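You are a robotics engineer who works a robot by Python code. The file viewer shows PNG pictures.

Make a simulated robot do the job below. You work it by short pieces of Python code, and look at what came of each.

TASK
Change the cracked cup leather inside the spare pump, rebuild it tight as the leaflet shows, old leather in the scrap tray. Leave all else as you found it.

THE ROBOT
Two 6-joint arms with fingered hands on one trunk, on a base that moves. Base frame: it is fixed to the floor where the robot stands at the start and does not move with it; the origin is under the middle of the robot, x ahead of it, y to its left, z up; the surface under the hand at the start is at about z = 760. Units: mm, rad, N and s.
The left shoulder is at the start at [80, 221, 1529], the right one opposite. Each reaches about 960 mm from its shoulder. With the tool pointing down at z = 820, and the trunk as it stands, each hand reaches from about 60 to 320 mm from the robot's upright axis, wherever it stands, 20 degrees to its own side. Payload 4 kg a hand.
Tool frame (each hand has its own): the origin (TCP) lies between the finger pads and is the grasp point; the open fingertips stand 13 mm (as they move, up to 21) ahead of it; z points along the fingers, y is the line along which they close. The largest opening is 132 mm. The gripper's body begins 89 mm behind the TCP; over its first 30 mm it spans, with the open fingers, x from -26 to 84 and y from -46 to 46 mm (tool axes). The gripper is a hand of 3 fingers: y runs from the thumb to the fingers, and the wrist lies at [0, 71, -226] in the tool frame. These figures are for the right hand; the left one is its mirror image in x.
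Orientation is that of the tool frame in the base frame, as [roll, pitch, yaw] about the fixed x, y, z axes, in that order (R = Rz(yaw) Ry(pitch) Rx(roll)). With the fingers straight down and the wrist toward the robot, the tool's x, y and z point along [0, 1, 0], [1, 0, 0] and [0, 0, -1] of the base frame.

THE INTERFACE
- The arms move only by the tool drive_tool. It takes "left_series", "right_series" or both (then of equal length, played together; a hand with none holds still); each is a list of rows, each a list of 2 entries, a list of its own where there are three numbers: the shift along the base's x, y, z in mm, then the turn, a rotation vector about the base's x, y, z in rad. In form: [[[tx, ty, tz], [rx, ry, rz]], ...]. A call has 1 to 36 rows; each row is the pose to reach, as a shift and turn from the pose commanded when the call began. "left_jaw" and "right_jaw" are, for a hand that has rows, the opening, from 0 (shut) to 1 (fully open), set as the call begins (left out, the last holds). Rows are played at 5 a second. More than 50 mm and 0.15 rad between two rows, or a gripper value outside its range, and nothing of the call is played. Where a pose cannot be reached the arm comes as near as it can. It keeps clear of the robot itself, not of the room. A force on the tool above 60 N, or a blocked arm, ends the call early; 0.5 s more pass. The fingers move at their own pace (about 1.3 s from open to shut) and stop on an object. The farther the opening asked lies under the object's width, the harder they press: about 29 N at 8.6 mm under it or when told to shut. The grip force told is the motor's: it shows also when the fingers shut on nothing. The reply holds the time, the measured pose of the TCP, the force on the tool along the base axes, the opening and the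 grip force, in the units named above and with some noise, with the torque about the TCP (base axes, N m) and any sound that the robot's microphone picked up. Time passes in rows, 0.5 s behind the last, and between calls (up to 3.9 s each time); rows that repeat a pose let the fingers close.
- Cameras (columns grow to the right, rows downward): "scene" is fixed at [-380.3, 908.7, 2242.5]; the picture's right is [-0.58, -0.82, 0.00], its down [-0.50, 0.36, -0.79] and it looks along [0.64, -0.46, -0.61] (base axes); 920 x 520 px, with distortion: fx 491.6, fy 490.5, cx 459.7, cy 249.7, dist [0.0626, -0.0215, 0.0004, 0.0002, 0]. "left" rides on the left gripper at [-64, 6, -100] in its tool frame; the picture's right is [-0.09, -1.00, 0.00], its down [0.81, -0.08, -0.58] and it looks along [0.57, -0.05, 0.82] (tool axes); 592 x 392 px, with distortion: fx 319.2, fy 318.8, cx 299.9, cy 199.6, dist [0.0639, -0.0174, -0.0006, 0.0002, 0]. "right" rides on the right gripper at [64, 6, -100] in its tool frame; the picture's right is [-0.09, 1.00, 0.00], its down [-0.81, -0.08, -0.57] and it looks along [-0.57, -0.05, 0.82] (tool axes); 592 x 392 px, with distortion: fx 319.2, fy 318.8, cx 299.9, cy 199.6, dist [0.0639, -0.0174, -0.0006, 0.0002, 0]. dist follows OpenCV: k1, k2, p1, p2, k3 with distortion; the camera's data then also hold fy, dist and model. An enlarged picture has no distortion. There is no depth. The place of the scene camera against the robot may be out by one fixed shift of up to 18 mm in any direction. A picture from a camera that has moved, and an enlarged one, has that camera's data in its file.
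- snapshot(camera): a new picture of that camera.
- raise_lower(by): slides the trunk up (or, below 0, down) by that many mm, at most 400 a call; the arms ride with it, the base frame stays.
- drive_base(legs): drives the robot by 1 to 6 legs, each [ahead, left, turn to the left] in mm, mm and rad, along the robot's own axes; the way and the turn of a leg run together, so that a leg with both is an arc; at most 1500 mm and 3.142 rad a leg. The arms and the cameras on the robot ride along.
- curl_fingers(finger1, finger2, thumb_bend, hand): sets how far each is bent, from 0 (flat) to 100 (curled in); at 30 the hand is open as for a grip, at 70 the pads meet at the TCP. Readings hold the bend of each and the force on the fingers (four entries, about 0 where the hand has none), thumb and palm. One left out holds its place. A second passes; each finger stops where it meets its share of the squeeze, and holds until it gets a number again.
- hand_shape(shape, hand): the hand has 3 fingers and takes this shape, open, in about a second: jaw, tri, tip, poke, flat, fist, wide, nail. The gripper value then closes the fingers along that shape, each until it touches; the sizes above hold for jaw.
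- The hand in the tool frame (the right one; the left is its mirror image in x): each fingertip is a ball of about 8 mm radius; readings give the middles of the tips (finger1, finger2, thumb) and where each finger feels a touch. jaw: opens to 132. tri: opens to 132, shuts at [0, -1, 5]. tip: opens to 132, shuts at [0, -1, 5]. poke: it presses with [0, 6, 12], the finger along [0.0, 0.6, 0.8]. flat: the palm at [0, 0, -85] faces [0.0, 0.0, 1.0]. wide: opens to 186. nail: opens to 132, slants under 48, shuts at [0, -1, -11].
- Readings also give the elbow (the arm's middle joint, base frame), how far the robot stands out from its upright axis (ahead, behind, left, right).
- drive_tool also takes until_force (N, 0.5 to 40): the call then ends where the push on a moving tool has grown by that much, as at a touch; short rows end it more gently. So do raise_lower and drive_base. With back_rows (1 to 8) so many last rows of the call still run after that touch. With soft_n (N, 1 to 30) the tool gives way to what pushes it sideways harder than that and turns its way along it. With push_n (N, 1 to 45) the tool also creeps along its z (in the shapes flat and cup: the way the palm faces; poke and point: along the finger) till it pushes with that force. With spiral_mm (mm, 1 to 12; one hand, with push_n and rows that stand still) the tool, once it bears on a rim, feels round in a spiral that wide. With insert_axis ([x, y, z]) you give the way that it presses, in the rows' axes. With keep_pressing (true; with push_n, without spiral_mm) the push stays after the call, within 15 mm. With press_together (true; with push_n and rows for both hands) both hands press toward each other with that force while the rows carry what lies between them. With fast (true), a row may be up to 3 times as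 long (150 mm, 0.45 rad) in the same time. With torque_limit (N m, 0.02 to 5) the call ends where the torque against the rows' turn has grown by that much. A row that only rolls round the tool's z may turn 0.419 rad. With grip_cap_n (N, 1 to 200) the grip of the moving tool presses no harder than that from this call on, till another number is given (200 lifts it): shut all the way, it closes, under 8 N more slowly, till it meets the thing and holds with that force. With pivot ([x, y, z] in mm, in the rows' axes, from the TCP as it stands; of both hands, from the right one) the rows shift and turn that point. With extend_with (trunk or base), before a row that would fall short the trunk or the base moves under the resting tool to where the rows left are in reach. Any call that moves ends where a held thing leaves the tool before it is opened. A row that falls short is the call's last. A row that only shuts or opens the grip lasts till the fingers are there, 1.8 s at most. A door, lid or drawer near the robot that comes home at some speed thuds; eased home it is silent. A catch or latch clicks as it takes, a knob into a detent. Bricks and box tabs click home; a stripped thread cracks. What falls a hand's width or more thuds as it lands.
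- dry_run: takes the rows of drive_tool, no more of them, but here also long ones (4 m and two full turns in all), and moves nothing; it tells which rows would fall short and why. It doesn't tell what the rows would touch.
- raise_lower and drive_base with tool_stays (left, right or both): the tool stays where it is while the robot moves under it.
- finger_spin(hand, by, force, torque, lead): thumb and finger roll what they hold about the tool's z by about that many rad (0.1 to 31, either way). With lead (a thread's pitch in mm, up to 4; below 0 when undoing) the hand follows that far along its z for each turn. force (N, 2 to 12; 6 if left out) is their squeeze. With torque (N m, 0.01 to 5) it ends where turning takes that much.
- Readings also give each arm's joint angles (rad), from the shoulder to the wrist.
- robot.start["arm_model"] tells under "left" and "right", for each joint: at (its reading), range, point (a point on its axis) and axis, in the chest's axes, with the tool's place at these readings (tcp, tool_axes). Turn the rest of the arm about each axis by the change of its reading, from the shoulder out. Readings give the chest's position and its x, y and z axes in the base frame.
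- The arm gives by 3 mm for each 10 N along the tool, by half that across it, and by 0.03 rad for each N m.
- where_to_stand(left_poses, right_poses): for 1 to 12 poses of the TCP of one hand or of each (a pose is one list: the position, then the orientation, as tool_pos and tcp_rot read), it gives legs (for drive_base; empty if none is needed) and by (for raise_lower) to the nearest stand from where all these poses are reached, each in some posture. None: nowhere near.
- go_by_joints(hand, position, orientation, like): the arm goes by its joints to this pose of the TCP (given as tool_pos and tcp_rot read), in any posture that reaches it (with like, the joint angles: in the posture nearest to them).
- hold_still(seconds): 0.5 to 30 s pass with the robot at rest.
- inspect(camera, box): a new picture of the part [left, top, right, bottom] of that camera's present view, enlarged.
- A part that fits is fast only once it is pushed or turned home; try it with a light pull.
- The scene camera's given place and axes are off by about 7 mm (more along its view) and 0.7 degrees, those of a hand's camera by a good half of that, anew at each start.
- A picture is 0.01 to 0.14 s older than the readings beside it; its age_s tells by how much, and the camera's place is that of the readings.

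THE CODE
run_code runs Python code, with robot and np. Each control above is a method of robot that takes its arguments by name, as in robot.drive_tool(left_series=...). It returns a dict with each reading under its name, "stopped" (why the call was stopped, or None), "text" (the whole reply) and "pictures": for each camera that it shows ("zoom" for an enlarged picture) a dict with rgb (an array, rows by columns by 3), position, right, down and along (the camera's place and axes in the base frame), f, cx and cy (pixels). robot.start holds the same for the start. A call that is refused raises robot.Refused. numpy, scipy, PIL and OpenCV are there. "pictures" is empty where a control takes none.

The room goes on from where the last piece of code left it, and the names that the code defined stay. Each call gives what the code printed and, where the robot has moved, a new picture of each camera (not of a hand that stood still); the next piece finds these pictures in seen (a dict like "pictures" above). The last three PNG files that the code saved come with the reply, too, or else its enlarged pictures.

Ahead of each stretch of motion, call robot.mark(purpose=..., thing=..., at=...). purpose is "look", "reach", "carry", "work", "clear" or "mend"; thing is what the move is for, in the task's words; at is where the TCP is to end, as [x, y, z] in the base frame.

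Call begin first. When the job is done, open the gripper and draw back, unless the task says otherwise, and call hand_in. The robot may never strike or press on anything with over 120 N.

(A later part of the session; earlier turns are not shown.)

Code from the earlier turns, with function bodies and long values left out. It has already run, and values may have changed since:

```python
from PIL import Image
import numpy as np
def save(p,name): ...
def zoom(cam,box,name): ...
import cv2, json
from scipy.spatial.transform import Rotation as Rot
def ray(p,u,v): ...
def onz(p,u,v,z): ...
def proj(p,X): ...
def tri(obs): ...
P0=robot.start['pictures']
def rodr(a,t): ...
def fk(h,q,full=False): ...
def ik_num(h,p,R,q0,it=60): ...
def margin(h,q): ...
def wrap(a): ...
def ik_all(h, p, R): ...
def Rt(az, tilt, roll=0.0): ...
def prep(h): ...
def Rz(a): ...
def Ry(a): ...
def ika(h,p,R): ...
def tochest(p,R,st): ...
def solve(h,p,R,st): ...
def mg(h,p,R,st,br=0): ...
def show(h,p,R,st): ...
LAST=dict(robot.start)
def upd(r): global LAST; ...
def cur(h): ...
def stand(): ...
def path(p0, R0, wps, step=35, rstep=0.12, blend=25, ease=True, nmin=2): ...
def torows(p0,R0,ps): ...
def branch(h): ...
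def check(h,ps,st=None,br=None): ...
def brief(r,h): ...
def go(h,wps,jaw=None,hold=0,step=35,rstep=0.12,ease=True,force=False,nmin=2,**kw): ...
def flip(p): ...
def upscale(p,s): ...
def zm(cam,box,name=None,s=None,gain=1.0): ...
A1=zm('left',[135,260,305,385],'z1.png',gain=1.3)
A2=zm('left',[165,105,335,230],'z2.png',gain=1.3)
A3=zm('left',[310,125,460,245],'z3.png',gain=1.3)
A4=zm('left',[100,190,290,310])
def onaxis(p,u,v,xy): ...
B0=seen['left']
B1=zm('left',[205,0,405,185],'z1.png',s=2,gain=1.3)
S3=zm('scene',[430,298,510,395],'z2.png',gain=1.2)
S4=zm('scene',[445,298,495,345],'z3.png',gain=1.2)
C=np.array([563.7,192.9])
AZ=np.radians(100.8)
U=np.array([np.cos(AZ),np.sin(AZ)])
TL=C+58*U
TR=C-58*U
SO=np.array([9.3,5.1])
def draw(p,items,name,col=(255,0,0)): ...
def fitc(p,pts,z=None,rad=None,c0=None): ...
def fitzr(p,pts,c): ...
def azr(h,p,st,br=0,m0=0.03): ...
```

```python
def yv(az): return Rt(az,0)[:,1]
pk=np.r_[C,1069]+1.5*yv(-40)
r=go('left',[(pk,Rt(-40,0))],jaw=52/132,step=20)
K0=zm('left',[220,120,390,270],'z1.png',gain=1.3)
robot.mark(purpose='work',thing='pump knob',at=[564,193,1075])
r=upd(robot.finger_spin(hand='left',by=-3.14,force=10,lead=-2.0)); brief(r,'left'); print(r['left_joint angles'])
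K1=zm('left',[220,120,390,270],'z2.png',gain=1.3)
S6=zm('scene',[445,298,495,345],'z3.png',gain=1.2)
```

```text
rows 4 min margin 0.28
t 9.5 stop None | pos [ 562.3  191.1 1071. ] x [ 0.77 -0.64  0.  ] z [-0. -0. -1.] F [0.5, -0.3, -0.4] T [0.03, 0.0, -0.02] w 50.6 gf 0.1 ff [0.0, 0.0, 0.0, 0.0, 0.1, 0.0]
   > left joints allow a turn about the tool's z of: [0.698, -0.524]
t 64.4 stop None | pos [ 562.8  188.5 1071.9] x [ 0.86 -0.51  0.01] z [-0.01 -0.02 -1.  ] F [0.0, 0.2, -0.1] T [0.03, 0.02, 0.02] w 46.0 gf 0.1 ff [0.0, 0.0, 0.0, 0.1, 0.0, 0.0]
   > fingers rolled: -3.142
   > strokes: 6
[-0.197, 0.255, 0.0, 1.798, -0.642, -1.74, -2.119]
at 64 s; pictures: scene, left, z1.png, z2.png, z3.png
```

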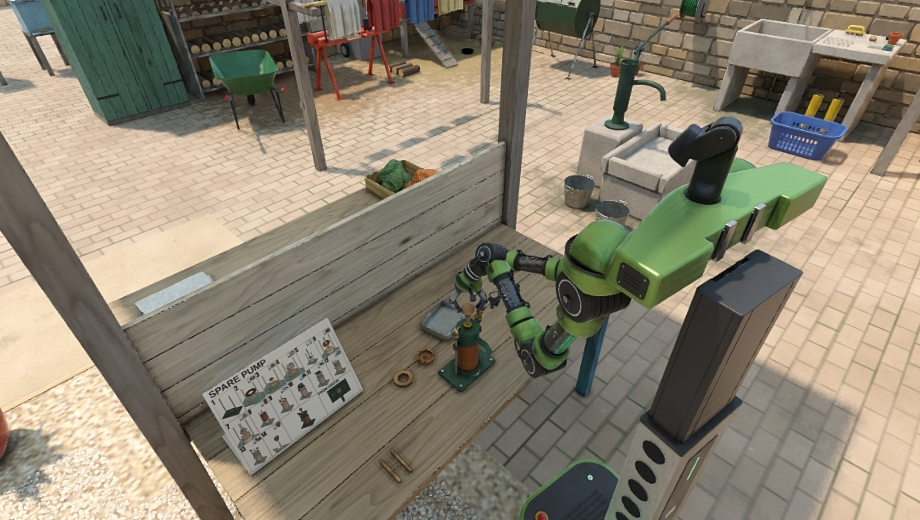

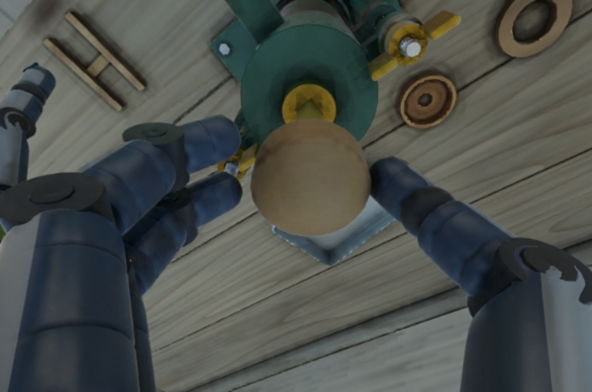

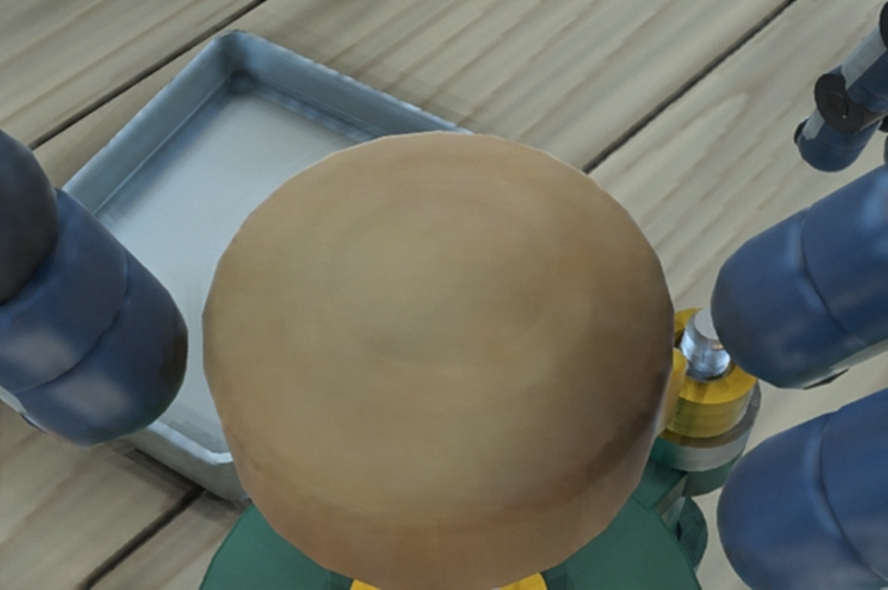

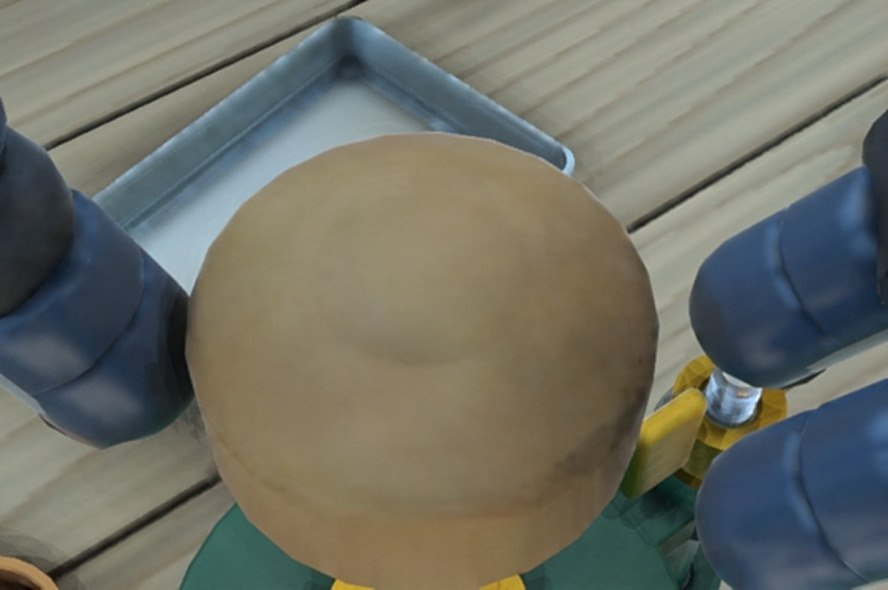

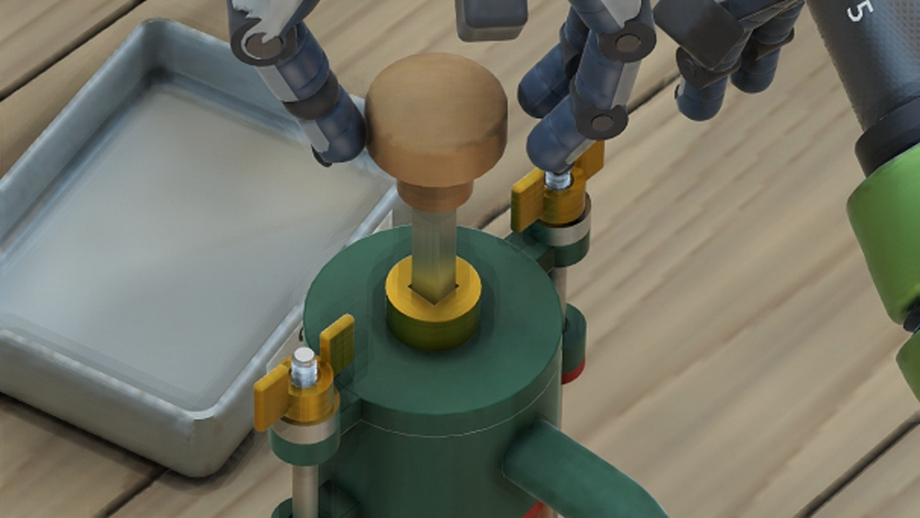

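```python
def shift(a,b,box,maxs=12):
    x0,y0,x1,y1=box
    A=cv2.GaussianBlur(a['rgb'].astype(np.float32),(0,0),1.0);B=cv2.GaussianBlur(b['rgb'].astype(np.float32),(0,0),1.0)
    T=A[y0:y1,x0:x1];S=B[y0-maxs:y1+maxs,x0-maxs:x1+maxs]
    m=cv2.matchTemplate(S,T,cv2.TM_CCOEFF_NORMED);j,i=np.unravel_index(m.argmax(),m.shape)
    def sub(l,c,r): return 0.5*(l-r)/(l-2*c+r)
    try: return np.array([i-maxs+sub(*m[j,i-1:i+2]),j-maxs+sub(*m[j-1:j+2,i])]),round(float(m.max()),3)
    except Exception: return np.array([i-maxs,j-maxs]),-1
print('knob low',shift(S4,S6,(385,165,490,225)),'knob top',shift(S4,S6,(400,40,480,70)),'gland',shift(S4,S6,(380,255,490,355)),'px/mm',proj(S4,[*(C+SO),1040])-proj(S4,[*(C+SO),1041]))
def topview(p,c,z,half=25,res=8,name=None,az=90):
    n=int(2*half*res); g=(np.arange(n)-n/2+.5)/res; a=np.radians(az)
    up=np.array([np.cos(a-np.pi/2),np.sin(a-np.pi/2)]); rt=np.array([up[1],-up[0]])
    gx,gy=np.meshgrid(g,g); XY=np.array(c)+gx[...,None]*rt-gy[...,None]*up
    X=np.concatenate([XY,np.full((n,n,1),z)],2).reshape(-1,3); uv=proj(p,X).reshape(n,n,2).astype(np.float32)
    im=cv2.remap(np.asarray(p['rgb']),uv[...,0],uv[...,1],cv2.INTER_CUBIC)
    if name: Image.fromarray(im).save(name)
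    return im
ims=[]
for p in (B1,K0,K1):
    g=topview(p,C,1074,25,8).astype(np.float32).mean(2); g=cv2.GaussianBlur(g,(0,0),2.5)-cv2.GaussianBlur(g,(0,0),14); ims.append(np.clip(128+g*25,0,255).astype(np.uint8))
Image.fromarray(np.hstack(ims)).save('z1.png')
```

```text
knob low (array([-0.05, -0.58]), 0.947) knob top (array([-2.47,  1.83]), 0.692) gland (array([-0.07,  0.01]), 0.996) px/mm [[-0.03  2.3 ]]
at 64 s; pictures: z1.png
```

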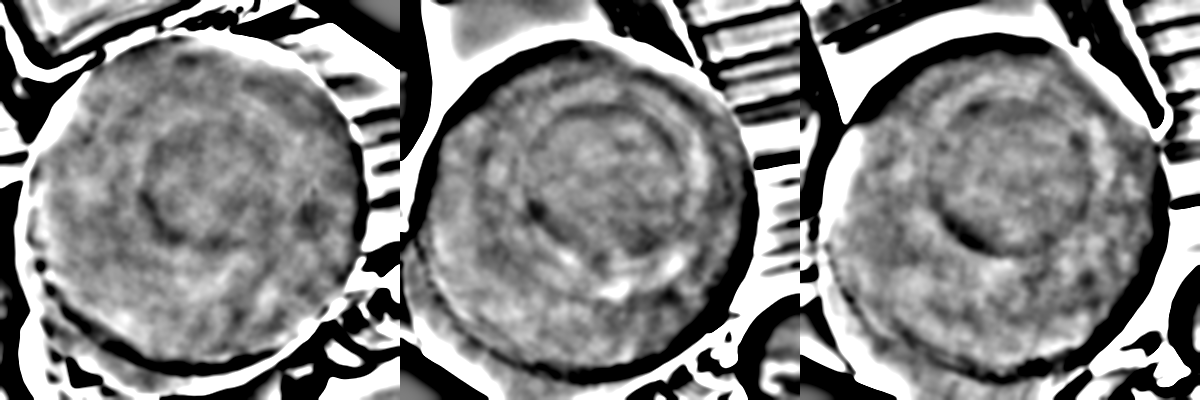

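```python
for i in range(4):
    s=robot.snapshot(camera='left'); print({k:v for k,v in s.items() if k in('t','left_tool_pos','left_tcp_rot')}, list(s.keys())[:6], s['pictures']['left']['position'])
print(s['text'])
```

```text
{} ['stopped', 'text', 'taken', 'pictures'] [ 503.3  219.6 1170.6]
{} ['stopped', 'text', 'taken', 'pictures'] [ 503.3  219.6 1170.6]
{} ['stopped', 'text', 'taken', 'pictures'] [ 503.3  219.6 1170.6]
{} ['stopped', 'text', 'taken', 'pictures'] [ 503.3  219.6 1170.6]
taken
at 64 s; pictures: none, as the robot has not moved
```

```python
np.set_printoptions(precision=3,suppress=True,linewidth=170)
MNT={}
for h in ('left','right'):
    p=np.array(robot.start[h+'_tool_pos']);R=Rot.from_euler('xyz',robot.start[h+'_tcp_rot']).as_matrix();c=P0[h]
    MNT[h]=(R.T@(np.array(c['position'])-p),R.T@np.stack([c['right'],c['down'],c['along']],1)); print(h,MNT[h])
def toolfrom(h,c):
    Rc=np.stack([c['right'],c['down'],c['along']],1)
    if (Rc[:,0]@np.cross(Rc[:,1],Rc[:,2]))<0: raise ValueError
    R=Rot.from_matrix(Rc@MNT[h][1].T).as_matrix(); return np.array(c['position'])-R@MNT[h][0],R
print(toolfrom('left',s['pictures']['left']),cur('left'))
print(toolfrom('left',B0))
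```

```text
left (array([-63.895,   5.994, -98.61 ]), array([[-0.094,  0.815,  0.571],
       [-0.996, -0.078, -0.053],
       [ 0.001, -0.574,  0.819]]))
right (array([  62.902,    5.288, -100.903]), array([[-0.091, -0.816, -0.57 ],
       [ 0.996, -0.076, -0.051],
       [-0.001, -0.573,  0.82 ]]))
(array([ 561.156,  189.976, 1072.531]), array([[ 0.859, -0.511, -0.001],
       [-0.511, -0.859, -0.021],
       [ 0.01 ,  0.019, -1.   ]])) (array([ 562.8,  188.5, 1071.9]), array([[ 0.859, -0.512, -0.005],
       [-0.512, -0.859, -0.02 ],
       [ 0.006,  0.02 , -1.   ]]))
(array([ 563.064,  193.202, 1121.298]), array([[ 0.764, -0.645, -0.001],
       [-0.645, -0.764,  0.003],
       [-0.003, -0.002, -1.   ]]))
at 64 s; pictures: none, as the robot has not moved
```

```python
np.set_printoptions(precision=2,suppress=True,linewidth=170)
EST={'left':((toolfrom('left',s['pictures']['left'])[0]+cur('left')[0])/2,cur('left')[1]),'right':cur('right')}
def blend(h,k):
    p,R=EST[h];pm,Rm=cur(h); EST[h]=(p+k*(pm-p),Rot.from_rotvec(k*Rot.from_matrix(Rm@R.T).as_rotvec()).as_matrix()@R)
def go(h,wps,jaw=None,hold=0,step=35,rstep=0.12,ease=True,force=False,nmin=2,k=0.35,quiet=False,ps=None,**kw):
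    p0,R0=EST[h]
    if ps is None: ps=path(p0,R0,wps,step,rstep,ease=ease,nmin=nmin) if wps else []
    ps=list(ps)+[ps[-1] if ps else (p0,R0)]*hold
    m=check(h,ps)
    if m.min()<0.0 and not force: print('margins',m); raise RuntimeError('joint margin')
    a={h+'_series':torows(p0,R0,ps)}
    if jaw is not None: a[h+'_jaw']=float(np.clip(jaw,0,1))
    r=upd(robot.drive_tool(**a,**kw))
    err=cur(h)[0]-ps[-1][0]; er=Rot.from_matrix(cur(h)[1]@ps[-1][1].T).as_rotvec()
    if r['stopped'] or kw.get('push_n') or kw.get('soft_n'): EST[h]=cur(h)
    else: EST[h]=ps[-1]; blend(h,k)
    if not quiet: print('rows',len(ps),'margin %.2f'%m.min(),'err',err,er.round(3)*1000); brief(r,h)
    return r
def arc(c,z0,z1,a0,a1,off=1.5,rs=0.30):
    n=int(np.ceil(abs(np.radians(a1-a0))/rs))+1; v=np.ones(n); 
    if n>2: v[0]=v[-1]=0.5
    u=np.cumsum(v)/v.sum()
    return [(np.r_[c,z0+(z1-z0)*t]+off*yv(a0+(a1-a0)*t),Rt(a0+(a1-a0)*t,0)) for t in u]
r=go('left',[(np.r_[C,1070]+1.5*yv(-76),Rt(-76,0))],jaw=54/132,k=0.5)
r=upd(robot.raise_lower(by=55,tool_stays='left')); brief(r,'left'); print(r['left_joint angles'],r['chest position'],r['trunk travel left (down, up)'],cur('right')[0])
```

```text
rows 8 margin 0.17 err [ 1.76  0.86 -0.8 ] [-7. -0.  1.]
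t 66.5 stop None | pos [ 564.   193.4 1069.2] x [ 0.24 -0.97  0.01] z [ 0.   -0.01 -1.  ] F [0.0, -0.3, -0.3] T [-0.01, -0.03, 0.0] w 53.0 gf 0.0 ff [0.1, 0.0, 0.1, 0.0, 0.0, 0.0]
   > left joints allow a turn about the tool's z of: [0.175, -1.222]
t 68.0 stop None | pos [ 562.3  193.5 1067.9] x [ 0.24 -0.97  0.01] z [ 0.   -0.01 -1.  ] F [0.1, -1.3, 0.8] T [-0.01, -0.03, 0.02] w 53.0 gf 0.2 ff [0.0, 0.1, 0.1, 0.0, 0.0, 0.0]
[-0.108, 0.108, 0.0, 1.812, -0.234, -1.257, -2.787] [3.3, 0.7, 1583.6] [-836.0, 4.0] [560.4  12.9 987.9]
at 68 s; pictures: scene, right, left
```

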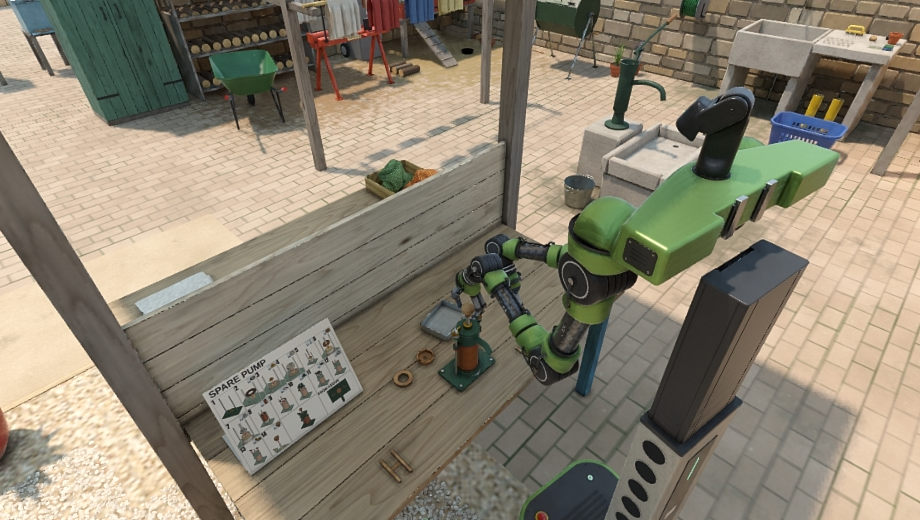

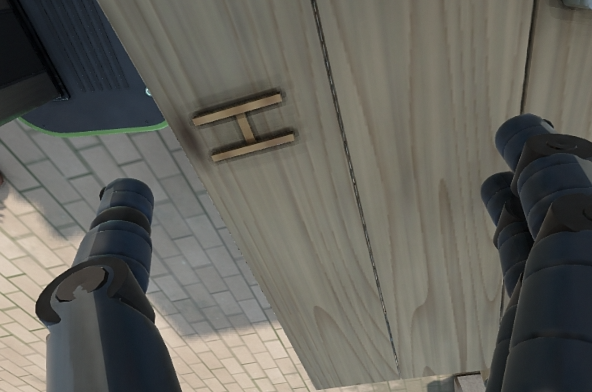

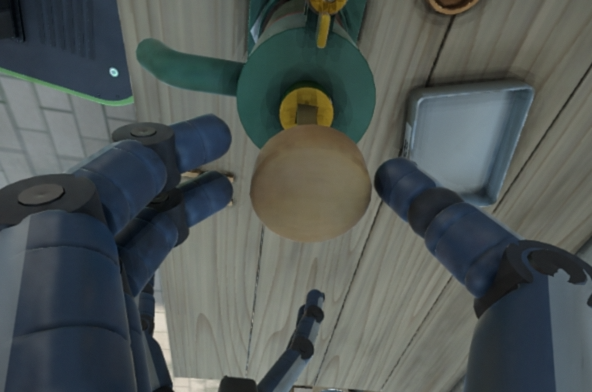

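```python
blend('left',0.5); EST['right']=cur('right')
r=go('left',[(np.r_[C,1069.5]+0.0*yv(-76),Rt(-76,0))],jaw=0.0,hold=4,grip_cap_n=200,k=0.3)
print(r['left_fingertips'],r['left_bend'],[ (k,v) for k,v in r.items() if 'touch' in k])
K2=zm('left',[200,90,420,260],'z1.png',gain=1.3)
```

```text
rows 6 margin 0.21 err [-0.1 -1.2 -0.4] [5. 2. 1.]
t 70.1 stop None | pos [ 563.6  191.7 1069.1] x [ 0.24 -0.97 -0.01] z [-0.    0.01 -1.  ] F [-0.1, 1.1, 0.7] T [0.01, 0.05, -0.02] w 37.1 gf 20.0 ff [8.4, 9.1, 0.0, 0.0, 17.8, 0.1]
   > left joints allow a turn about the tool's z of: [0.175, -1.396]
[[-11.6, 21.9, 5.9], [12.5, 24.2, 5.6], [-0.2, -28.3, 3.0]] [62.0, 60.0, 57.0] [('left_touch', [[-7.7, 16.4, 4.7], [10.0, 19.7, 4.9], [0.2, -21.6, 4.0]])]
at 70 s; pictures: scene, left, z1.png
```

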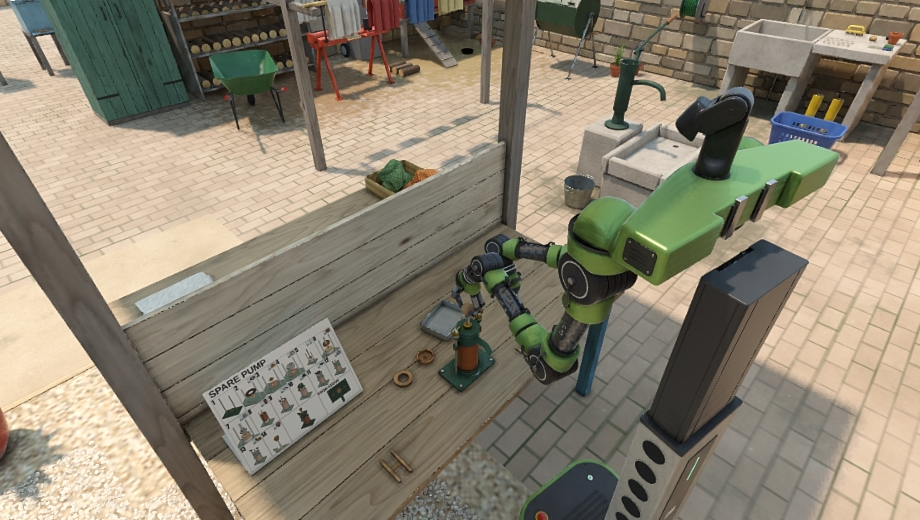

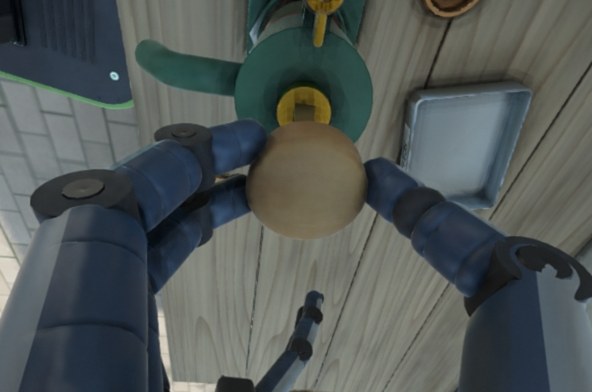

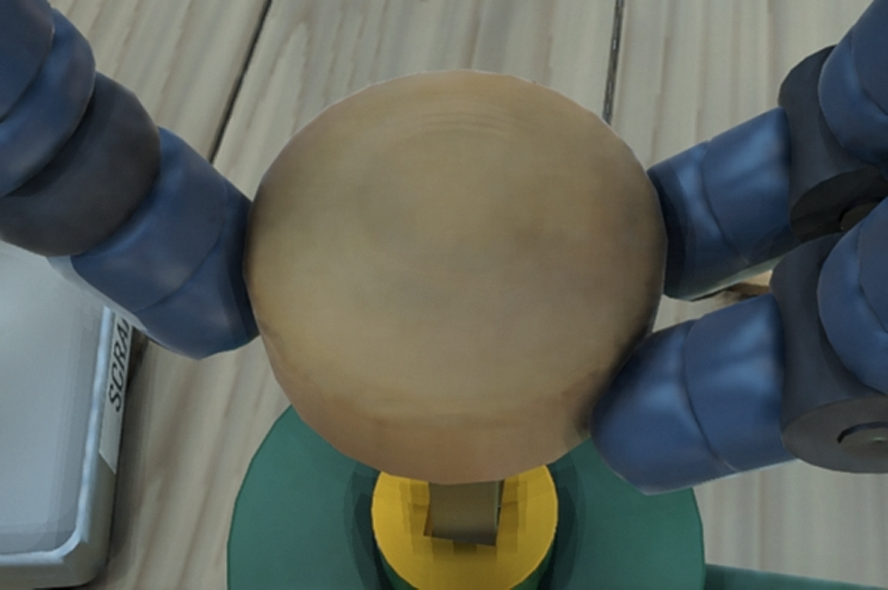

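```python
def spin(h,dang,dz=0,piv=(0,0,0),rs=0.3,**kw):
    p0,R0=EST[h]; c=p0+R0@np.array(piv,float)
    n=int(np.ceil(abs(np.radians(dang))/rs))+1; v=np.ones(n)
    if n>2: v[0]=v[-1]=0.5
    ps=[]
    for t in np.cumsum(v)/v.sum():
        Q=Rz(np.radians(dang)*t); ps.append((c+Q@(p0-c)+[0,0,dz*t],Q@R0))
    return go(h,None,ps=ps,**kw)
r=spin('left',80,0.4,piv=(2.2,-0.6,0),rs=0.2,k=0.2)
print(r['left_fingertips'],r['left_touch'])
K3=zm('left',[200,90,420,260],'z1.png',gain=1.3)
S7=zm('scene',[445,298,495,345],'z3.png',gain=1.2)
print('knob low',shift(S4,S7,(385,165,490,225)),shift(K2,K3,(330,110,600,400)))
```

```text
rows 8 margin 0.06 err [-0.33 -0.9   0.32] [-2.  2.  2.]
t 72.3 stop None | pos [ 562.3  188.9 1070.1] x [ 1.    0.07 -0.  ] z [-0. -0. -1.] F [-0.3, -1.3, -0.4] T [-0.1, 0.0, 0.0] w 36.4 gf 28.0 ff [10.9, 11.9, 0.0, 0.1, 20.4, 0.1]
   > left joints allow a turn about the tool's z of: [1.571, 0.0]
[[-11.6, 21.9, 5.9], [12.5, 24.2, 5.6], [-0.2, -28.3, 3.0]] [[-8.5, 17.5, 5.4], [9.5, 18.9, 5.1], [-0.2, -22.0, 3.4]]
knob low (array([0.14, 0.13]), 0.818) (array([10, 12]), -1)
at 72 s; pictures: scene, left, z1.png, z3.png
```

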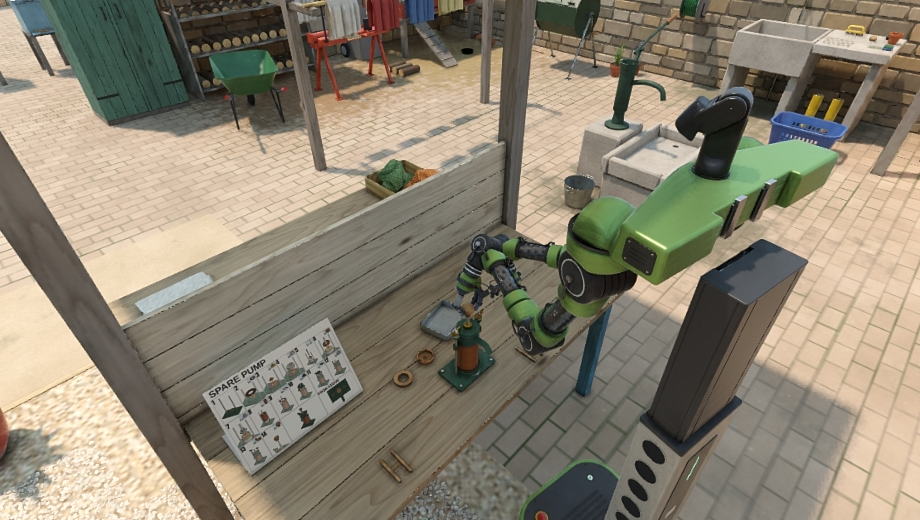

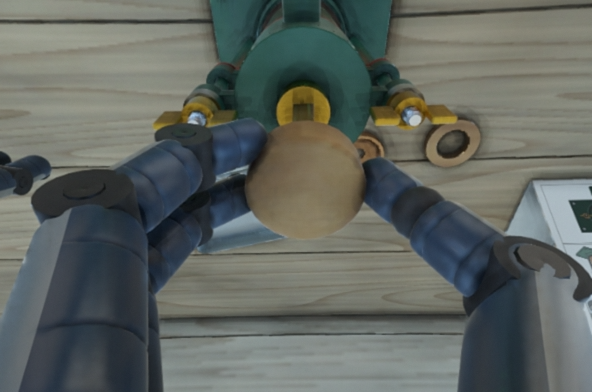

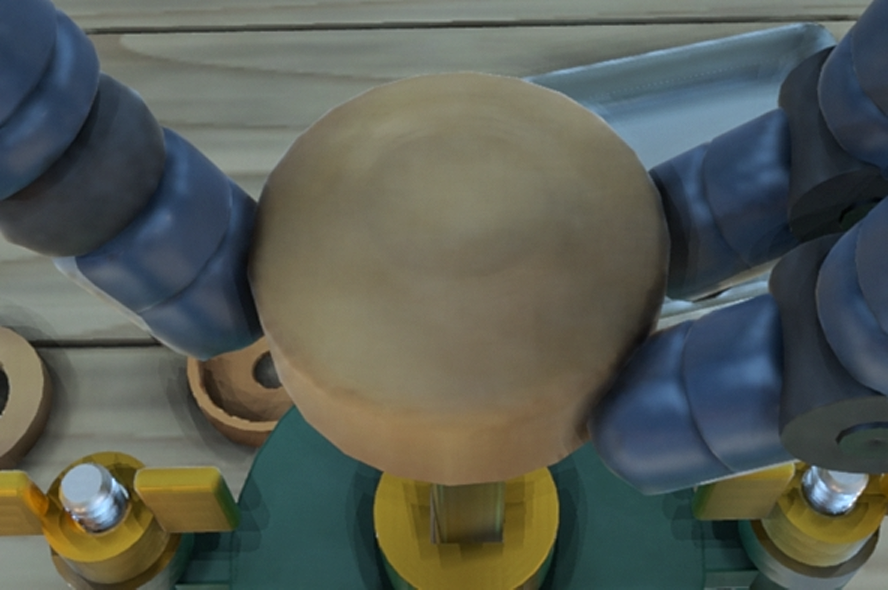

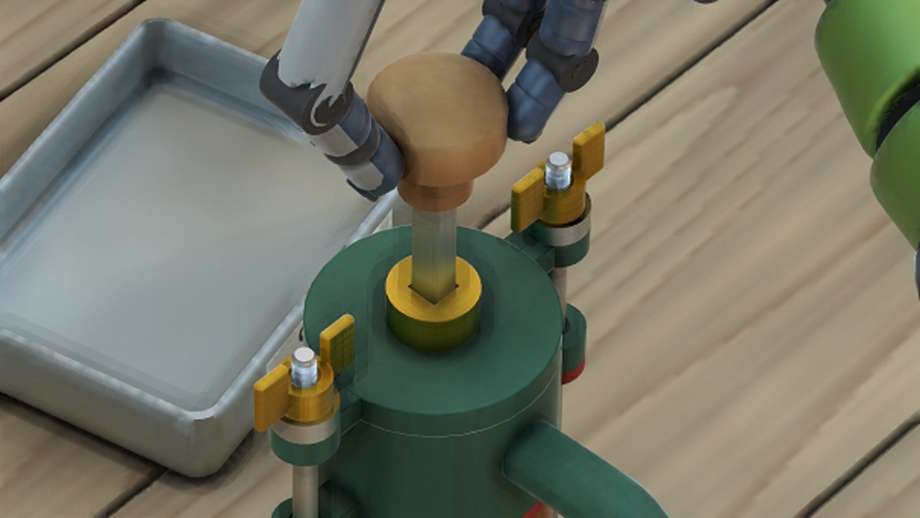

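```python
C=np.array([564.5,189.7])
def neck(p):
    im=p['rgb'].astype(float)[170:240,424:446].mean(1); d=(im[:,0]-im[:,2])/(im.sum(1))
    hi=d[12:22].mean(); lo=d[52:62].mean(); th=(hi+lo)/2
    for i in range(55,5,-1):
        if d[i]>th: return 170+i+(d[i]-th)/(d[i]-d[i+1])
N0=neck(S4); print([round((N0-neck(p))/2.3,2) for p in (S4,S6,S7)])
def back(c,z,a0,a1,w,off=0.7):
    p0,R0=EST['left']; ps=[(p0,R0)]+arc(c,p0[2],z,a0,a1,off,rs=0.33)
    return go('left',None,ps=ps,jaw=w/132,quiet=True,k=0.2)
def fwd(c,z0,z1,a0,a1,off=0.7,wait=2,rs=0.3,**kw):
    p0,R0=EST['left']; ps=[(np.r_[c,z0]+off*yv(a0),Rt(a0,0))]*wait+arc(c,z0,z1,a0,a1,off,rs=rs)
    return go('left',None,ps=ps,jaw=0,quiet=True,k=0.2,**kw)
zk=1070.0; turned=260
for i in range(4):
    r=back(C,zk,4,-81,50)
    p=zm('scene',[445,298,495,345],'z3.png',gain=1.2); rise=(N0-neck(p))/2.3
    r=fwd(C,zk,zk+0.3,-81,4); zk+=0.3; turned+=85
    print(i,'rise before stroke %.2f'%rise,'t',r['t'],r['stopped'],cur('left')[0],r['left_contact_force'],r['left_torque'],r['left_grip_width'],r['left_fingertips'])
    if r['stopped']: break
```

```text
[np.float64(0.0), np.float64(0.38), np.float64(0.78)]
0 rise before stroke 0.77 t 77.9 None [ 563.5  187.9 1069.8] [-2.4, -3.0, -0.6] [-0.16, 0.01, -0.04] 35.6 [[-11.8, 20.8, 5.8], [11.7, 23.5, 5.3], [-0.2, -28.3, 2.8]]
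1 rise before stroke 0.92 t 83.4 None [ 564.4  188.  1070.5] [3.1, -3.6, -0.4] [-0.18, -0.1, -0.07] 35.0 [[-12.0, 21.6, 5.0], [11.6, 23.4, 5.5], [-0.1, -27.8, 3.1]]
2 rise before stroke 1.22 t 88.2 None [ 563.   187.4 1070.1] [-2.7, -3.7, -0.1] [-0.21, -0.03, -0.03] 34.9 [[-11.7, 19.9, 5.1], [11.7, 23.4, 5.0], [0.4, -28.8, 2.9]]
3 rise before stroke 1.38 t 93.9 None [ 563.   187.5 1071.1] [-3.1, -2.8, -0.2] [-0.19, -0.03, -0.04] 36.0 [[-11.7, 21.4, 5.1], [11.0, 23.3, 5.7], [0.2, -27.5, 2.8]]
at 94 s; pictures: scene, z3.png
```

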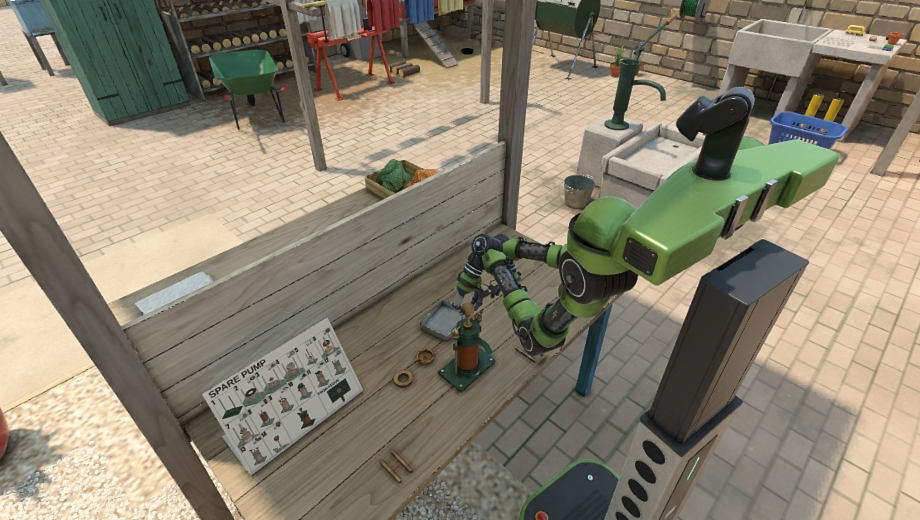

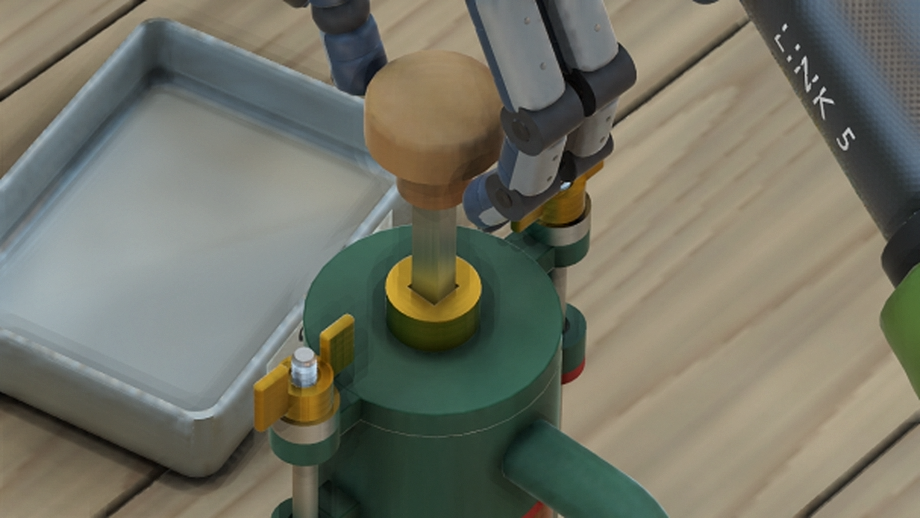

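```python
C=np.array([564.5,188.3]); HIST=[]
def cycles(n):
    global zk,turned
    for i in range(n):
        r=back(C,zk,4,-81,48)
        p=zm('scene',[445,298,495,345],'z3.png',gain=1.2); rise=(N0-neck(p))/2.3; HIST.append(rise)
        r=fwd(C,zk,zk+0.25,-81,4); zk+=0.25; turned+=85
        print(turned,'rise before %.2f'%rise,'t',r['t'],r['stopped'],cur('left')[0],r['left_contact_force'],r['left_torque'],r['left_grip_width'],[f[1] for f in r['left_fingertips']])
        if r['stopped'] or abs(r['left_grip_width']-36)>4: break
        if len(HIST)>=4 and HIST[-1]-HIST[-4]<0.2: print('no more rise'); break
cycles(6)
```

```text
685 rise before 1.60 t 99.6 None [ 567.6  187.8 1072.1] [1.8, -1.2, 0.0] [-0.07, -0.01, -0.02] 35.8 [21.7, 22.0, -28.4]
770 rise before 1.86 t 104.4 None [ 564.1  187.  1071.6] [1.2, -3.7, -1.1] [-0.25, -0.03, -0.05] 34.7 [21.4, 22.4, -29.1]
855 rise before 2.21 t 109.3 None [ 565.3  187.2 1070.4] [1.1, -3.8, 0.2] [-0.17, -0.01, -0.05] 35.5 [20.1, 22.4, -30.3]
940 rise before 2.39 t 113.9 None [ 565.1  188.  1070.9] [-0.9, -3.5, -0.3] [-0.21, -0.03, -0.05] 36.0 [20.4, 22.0, -28.5]
1025 rise before 2.69 t 119.6 None [ 564.9  187.9 1073. ] [4.1, -1.2, 0.0] [-0.17, -0.01, -0.06] 35.8 [20.9, 22.0, -29.5]
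1110 rise before 2.90 t 124.6 None [ 565.5  187.6 1072.5] [1.7, -2.5, 0.6] [-0.14, -0.03, -0.08] 35.9 [20.8, 22.0, -28.7]
at 125 s; pictures: scene, z3.png
```

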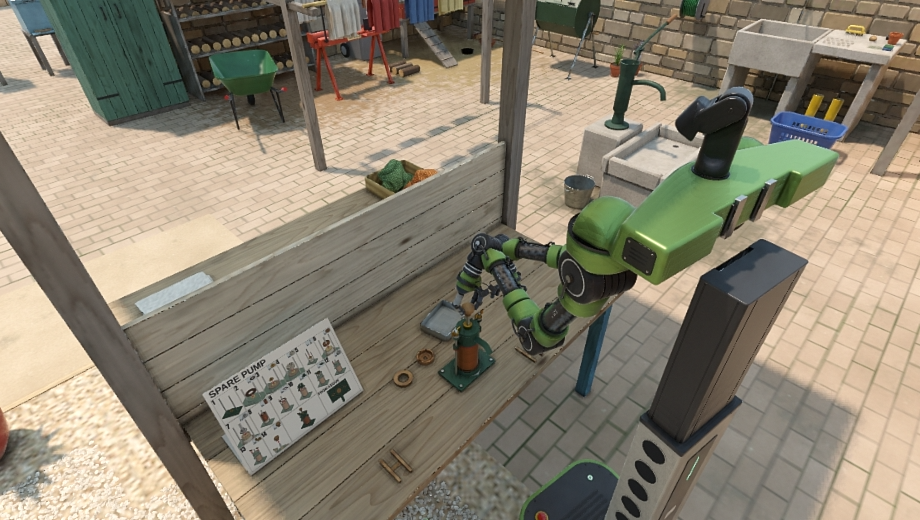

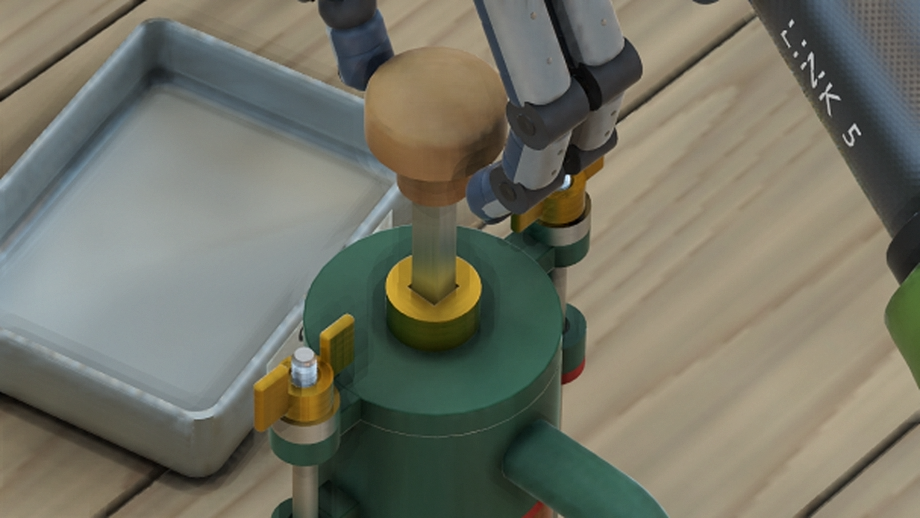

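```python
C=np.array([564.5,187.8])
cycles(8)
```

```text
1195 rise before 3.14 t 129.3 None [ 564.2  185.2 1071.4] [4.0, -2.0, -1.0] [-0.13, -0.04, -0.06] 35.5 [21.7, 21.1, -29.7]
1280 rise before 3.46 t 134.5 None [ 564.   187.1 1072. ] [2.0, -1.7, -0.2] [-0.16, -0.04, -0.04] 35.3 [21.2, 22.0, -28.9]
1365 rise before 3.63 t 140.5 None [ 566.2  188.  1073.1] [7.5, -1.2, -0.2] [-0.14, -0.04, -0.03] 36.3 [22.0, 20.6, -28.9]
1450 rise before 3.78 t 146.8 None [ 568.1  187.4 1074.1] [7.8, -0.6, -0.2] [-0.14, -0.05, -0.05] 35.4 [22.6, 20.4, -28.4]
1535 rise before 4.10 t 152.5 None [ 565.2  186.9 1074.4] [5.8, -1.3, -0.2] [-0.09, -0.05, -0.07] 36.3 [20.2, 21.5, -30.2]
1620 rise before 4.31 t 158.8 None [ 565.9  185.3 1074.9] [5.4, -2.6, -0.1] [-0.21, -0.09, -0.06] 35.8 [19.6, 21.0, -29.7]
1705 rise before 4.53 t 165.9 None [ 565.9  186.8 1074.3] [8.3, -2.3, 1.0] [-0.21, -0.05, -0.07] 36.4 [21.1, 20.9, -30.6]
1790 rise before 4.86 t 172.0 None [ 563.5  185.4 1073.4] [3.2, -2.0, 0.0] [-0.07, -0.07, -0.01] 36.4 [20.5, 20.9, -29.7]
at 172 s; pictures: scene, z3.png
```

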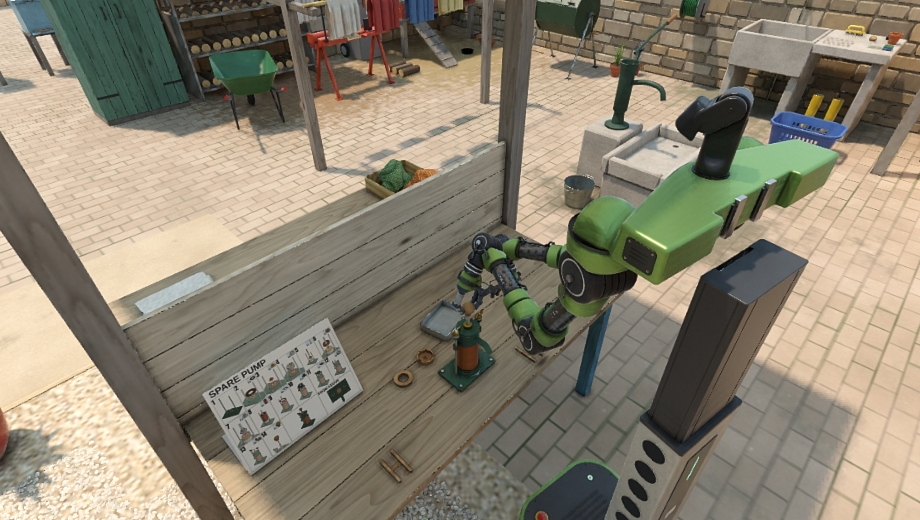

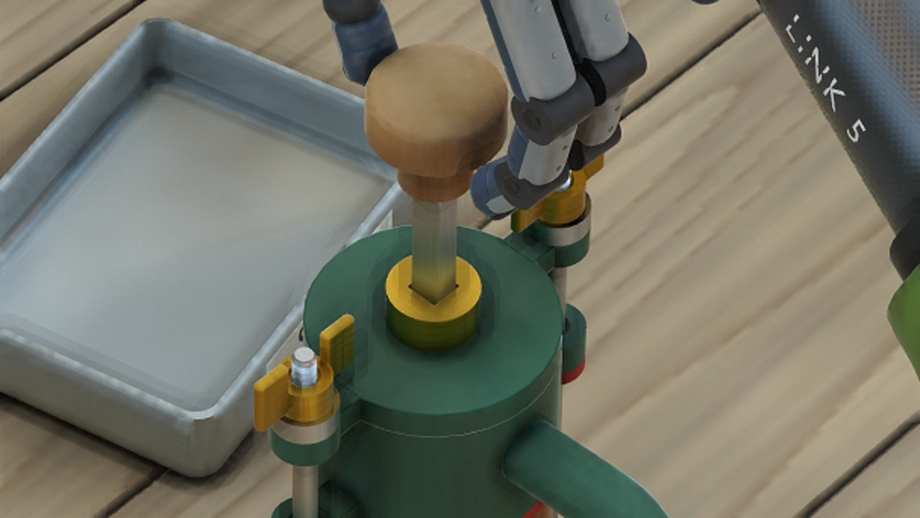

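```python
C=np.array([564.3,188.8])
cycles(8)
```

```text
1875 rise before 4.94 t 177.5 None [ 563.6  186.8 1074.8] [0.7, -2.7, 0.4] [-0.1, -0.02, -0.01] 34.8 [19.9, 22.2, -28.7]
1960 rise before 5.17 t 183.0 None [ 563.3  187.6 1075.5] [3.1, -2.3, -0.3] [-0.08, -0.08, -0.02] 35.6 [22.0, 23.1, -27.9]
2045 rise before 5.04 t 188.3 None [ 564.7  186.7 1076. ] [3.1, -2.0, 0.3] [-0.07, -0.07, 0.0] 34.5 [22.2, 21.2, -29.4]
no more rise
at 188 s; pictures: scene, z3.png
```

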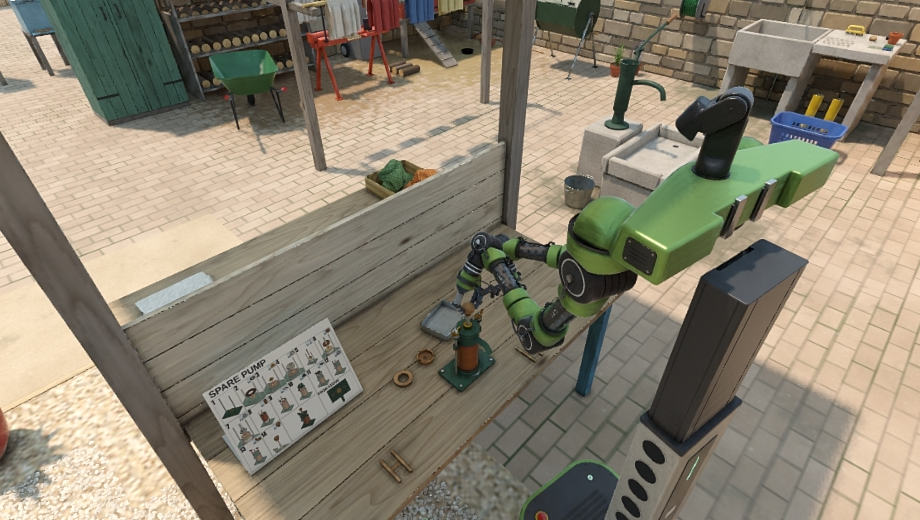

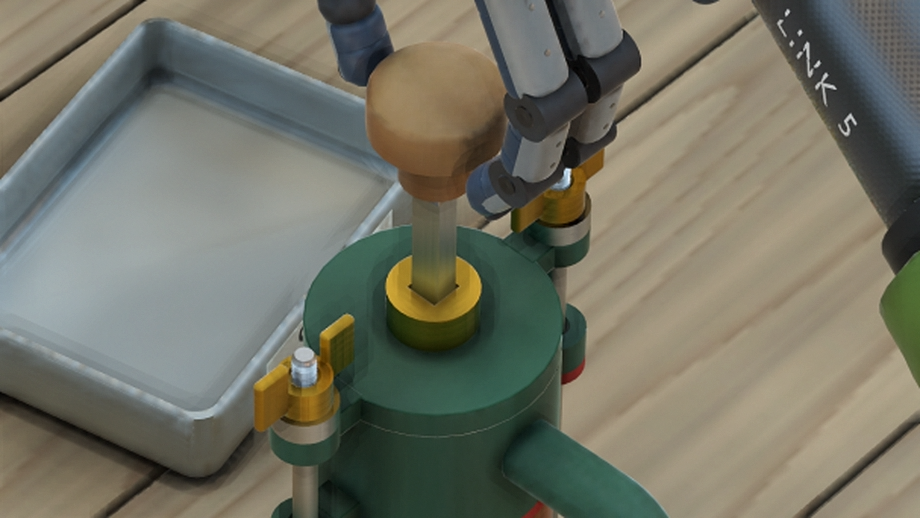

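```python
robot.mark(purpose='carry',thing='pump knob',at=[600,330,795])
p0,R0=EST['left']; print(p0)
r=go('left',[(p0+[0.6,-0.4,7],Rt(2,0),4),(p0+[0.6,-0.4,28],Rt(-12,0),8)],until_force=8,k=0.3)
S8=zm('scene',[445,293,495,340],'z3.png',gain=1.2)
K4=zm('left',[200,40,420,240],'z1.png',gain=1.3)
print(r['left_fingertips'])
```

```text
[ 564.42  187.82 1075.56]
rows 6 margin 0.05 err [ 0.38  1.98 -1.96] [-2.  2.  0.]
t 190.1 stop None | pos [ 565.4  189.4 1101.6] x [ 0.98 -0.21 -0.  ] z [-0. -0. -1.] F [-0.1, 0.5, 0.1] T [-0.02, -0.01, 0.02] w 34.5 gf 29.4 ff [15.0, 15.1, 0.0, 0.0, 29.1, 0.0]
   > left joints allow a turn about the tool's z of: [1.222, -0.175]
[[-12.4, 21.2, 6.5], [11.6, 21.2, 5.3], [0.8, -29.4, 3.7]]
at 190 s; pictures: scene, left, z3.png, z1.png
```

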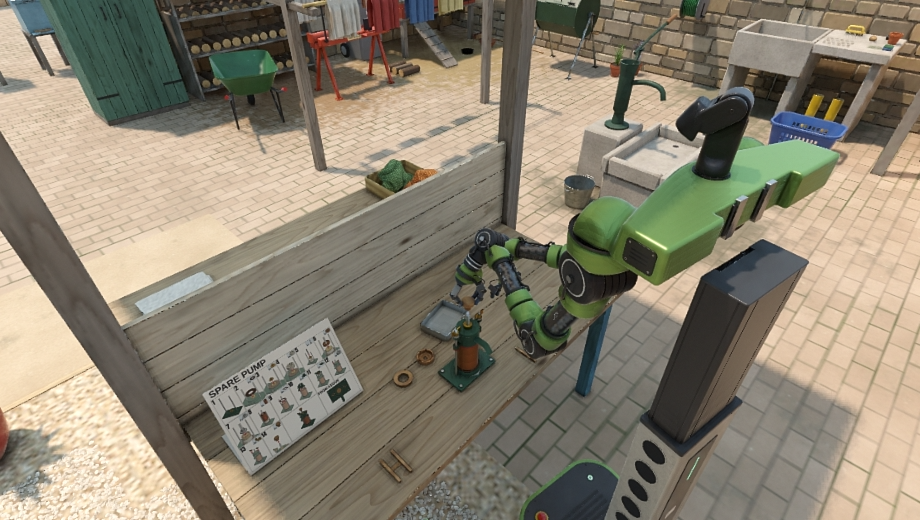

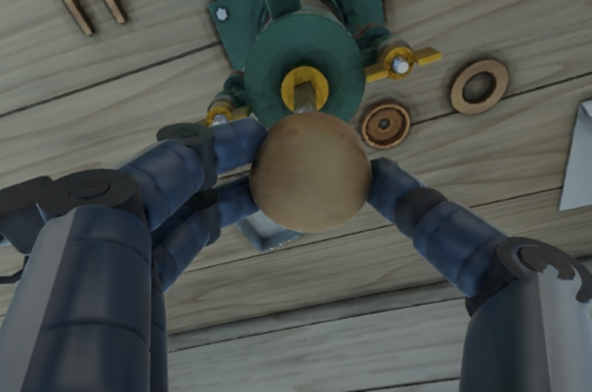

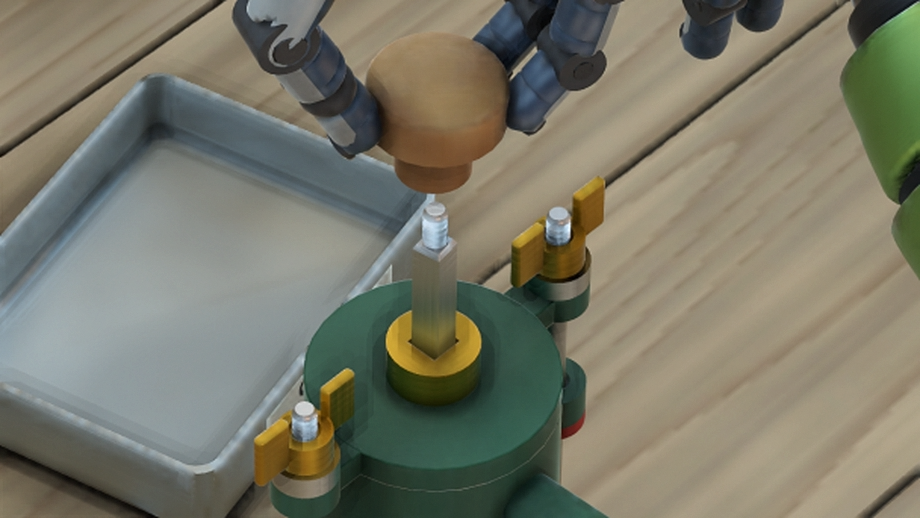

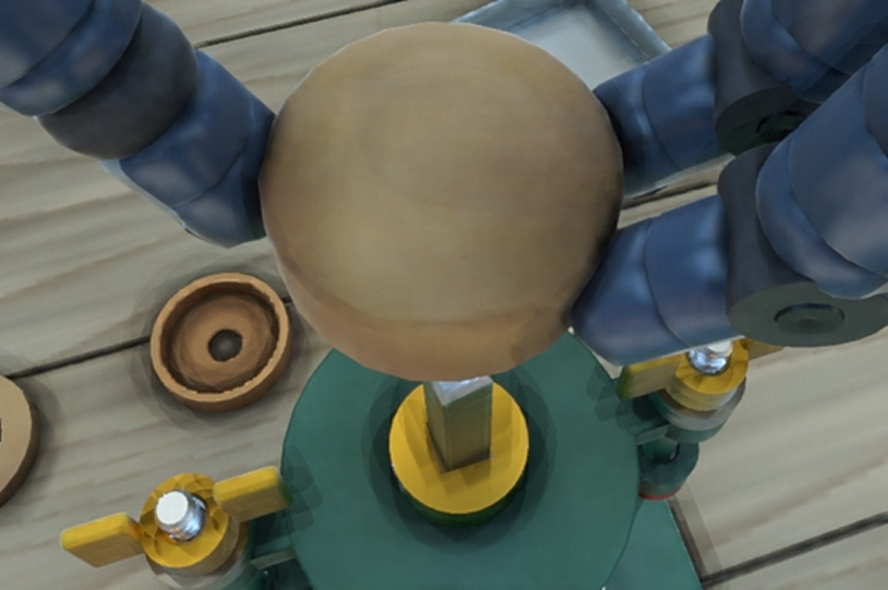

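```python
KNOB_OFF=(EST['left'][0].copy(),LAST['left_fingertips'])
for q in [(405,365),(400,455),(465,430),(480,350),(460,510),(388,590),(520,430)]:
    print(q,[round(mg('left',[*q,z],Rt(a,0),stand()),2) for z in (795,768) for a in (-20,-40,-55)])
```

```text
(405, 365) [np.float64(0.7), np.float64(0.75), np.float64(0.37), np.float64(0.54), np.float64(0.6), np.float64(0.47)]
(400, 455) [np.float64(0.6), np.float64(0.48), np.float64(-0.08), np.float64(0.43), np.float64(0.48), np.float64(-0.06)]
(465, 430) [np.float64(0.41), np.float64(0.48), np.float64(0.18), np.float64(0.17), np.float64(0.26), np.float64(0.29)]
(480, 350) [np.float64(0.44), np.float64(0.52), np.float64(0.56), np.float64(0.22), np.float64(0.33), np.float64(0.37)]
(460, 510) [np.float64(0.21), np.float64(0.29), np.float64(-0.01), -1, np.float64(-0.06), np.float64(-0.03)]
(388, 590) [np.float64(0.25), np.float64(-0.13), np.float64(0.26), -1, np.float64(-0.11), np.float64(-0.18)]
(520, 430) [np.float64(0.03), np.float64(0.18), np.float64(0.23), -1, -1, -1]
at 190 s; pictures: none, as the robot has not moved
```

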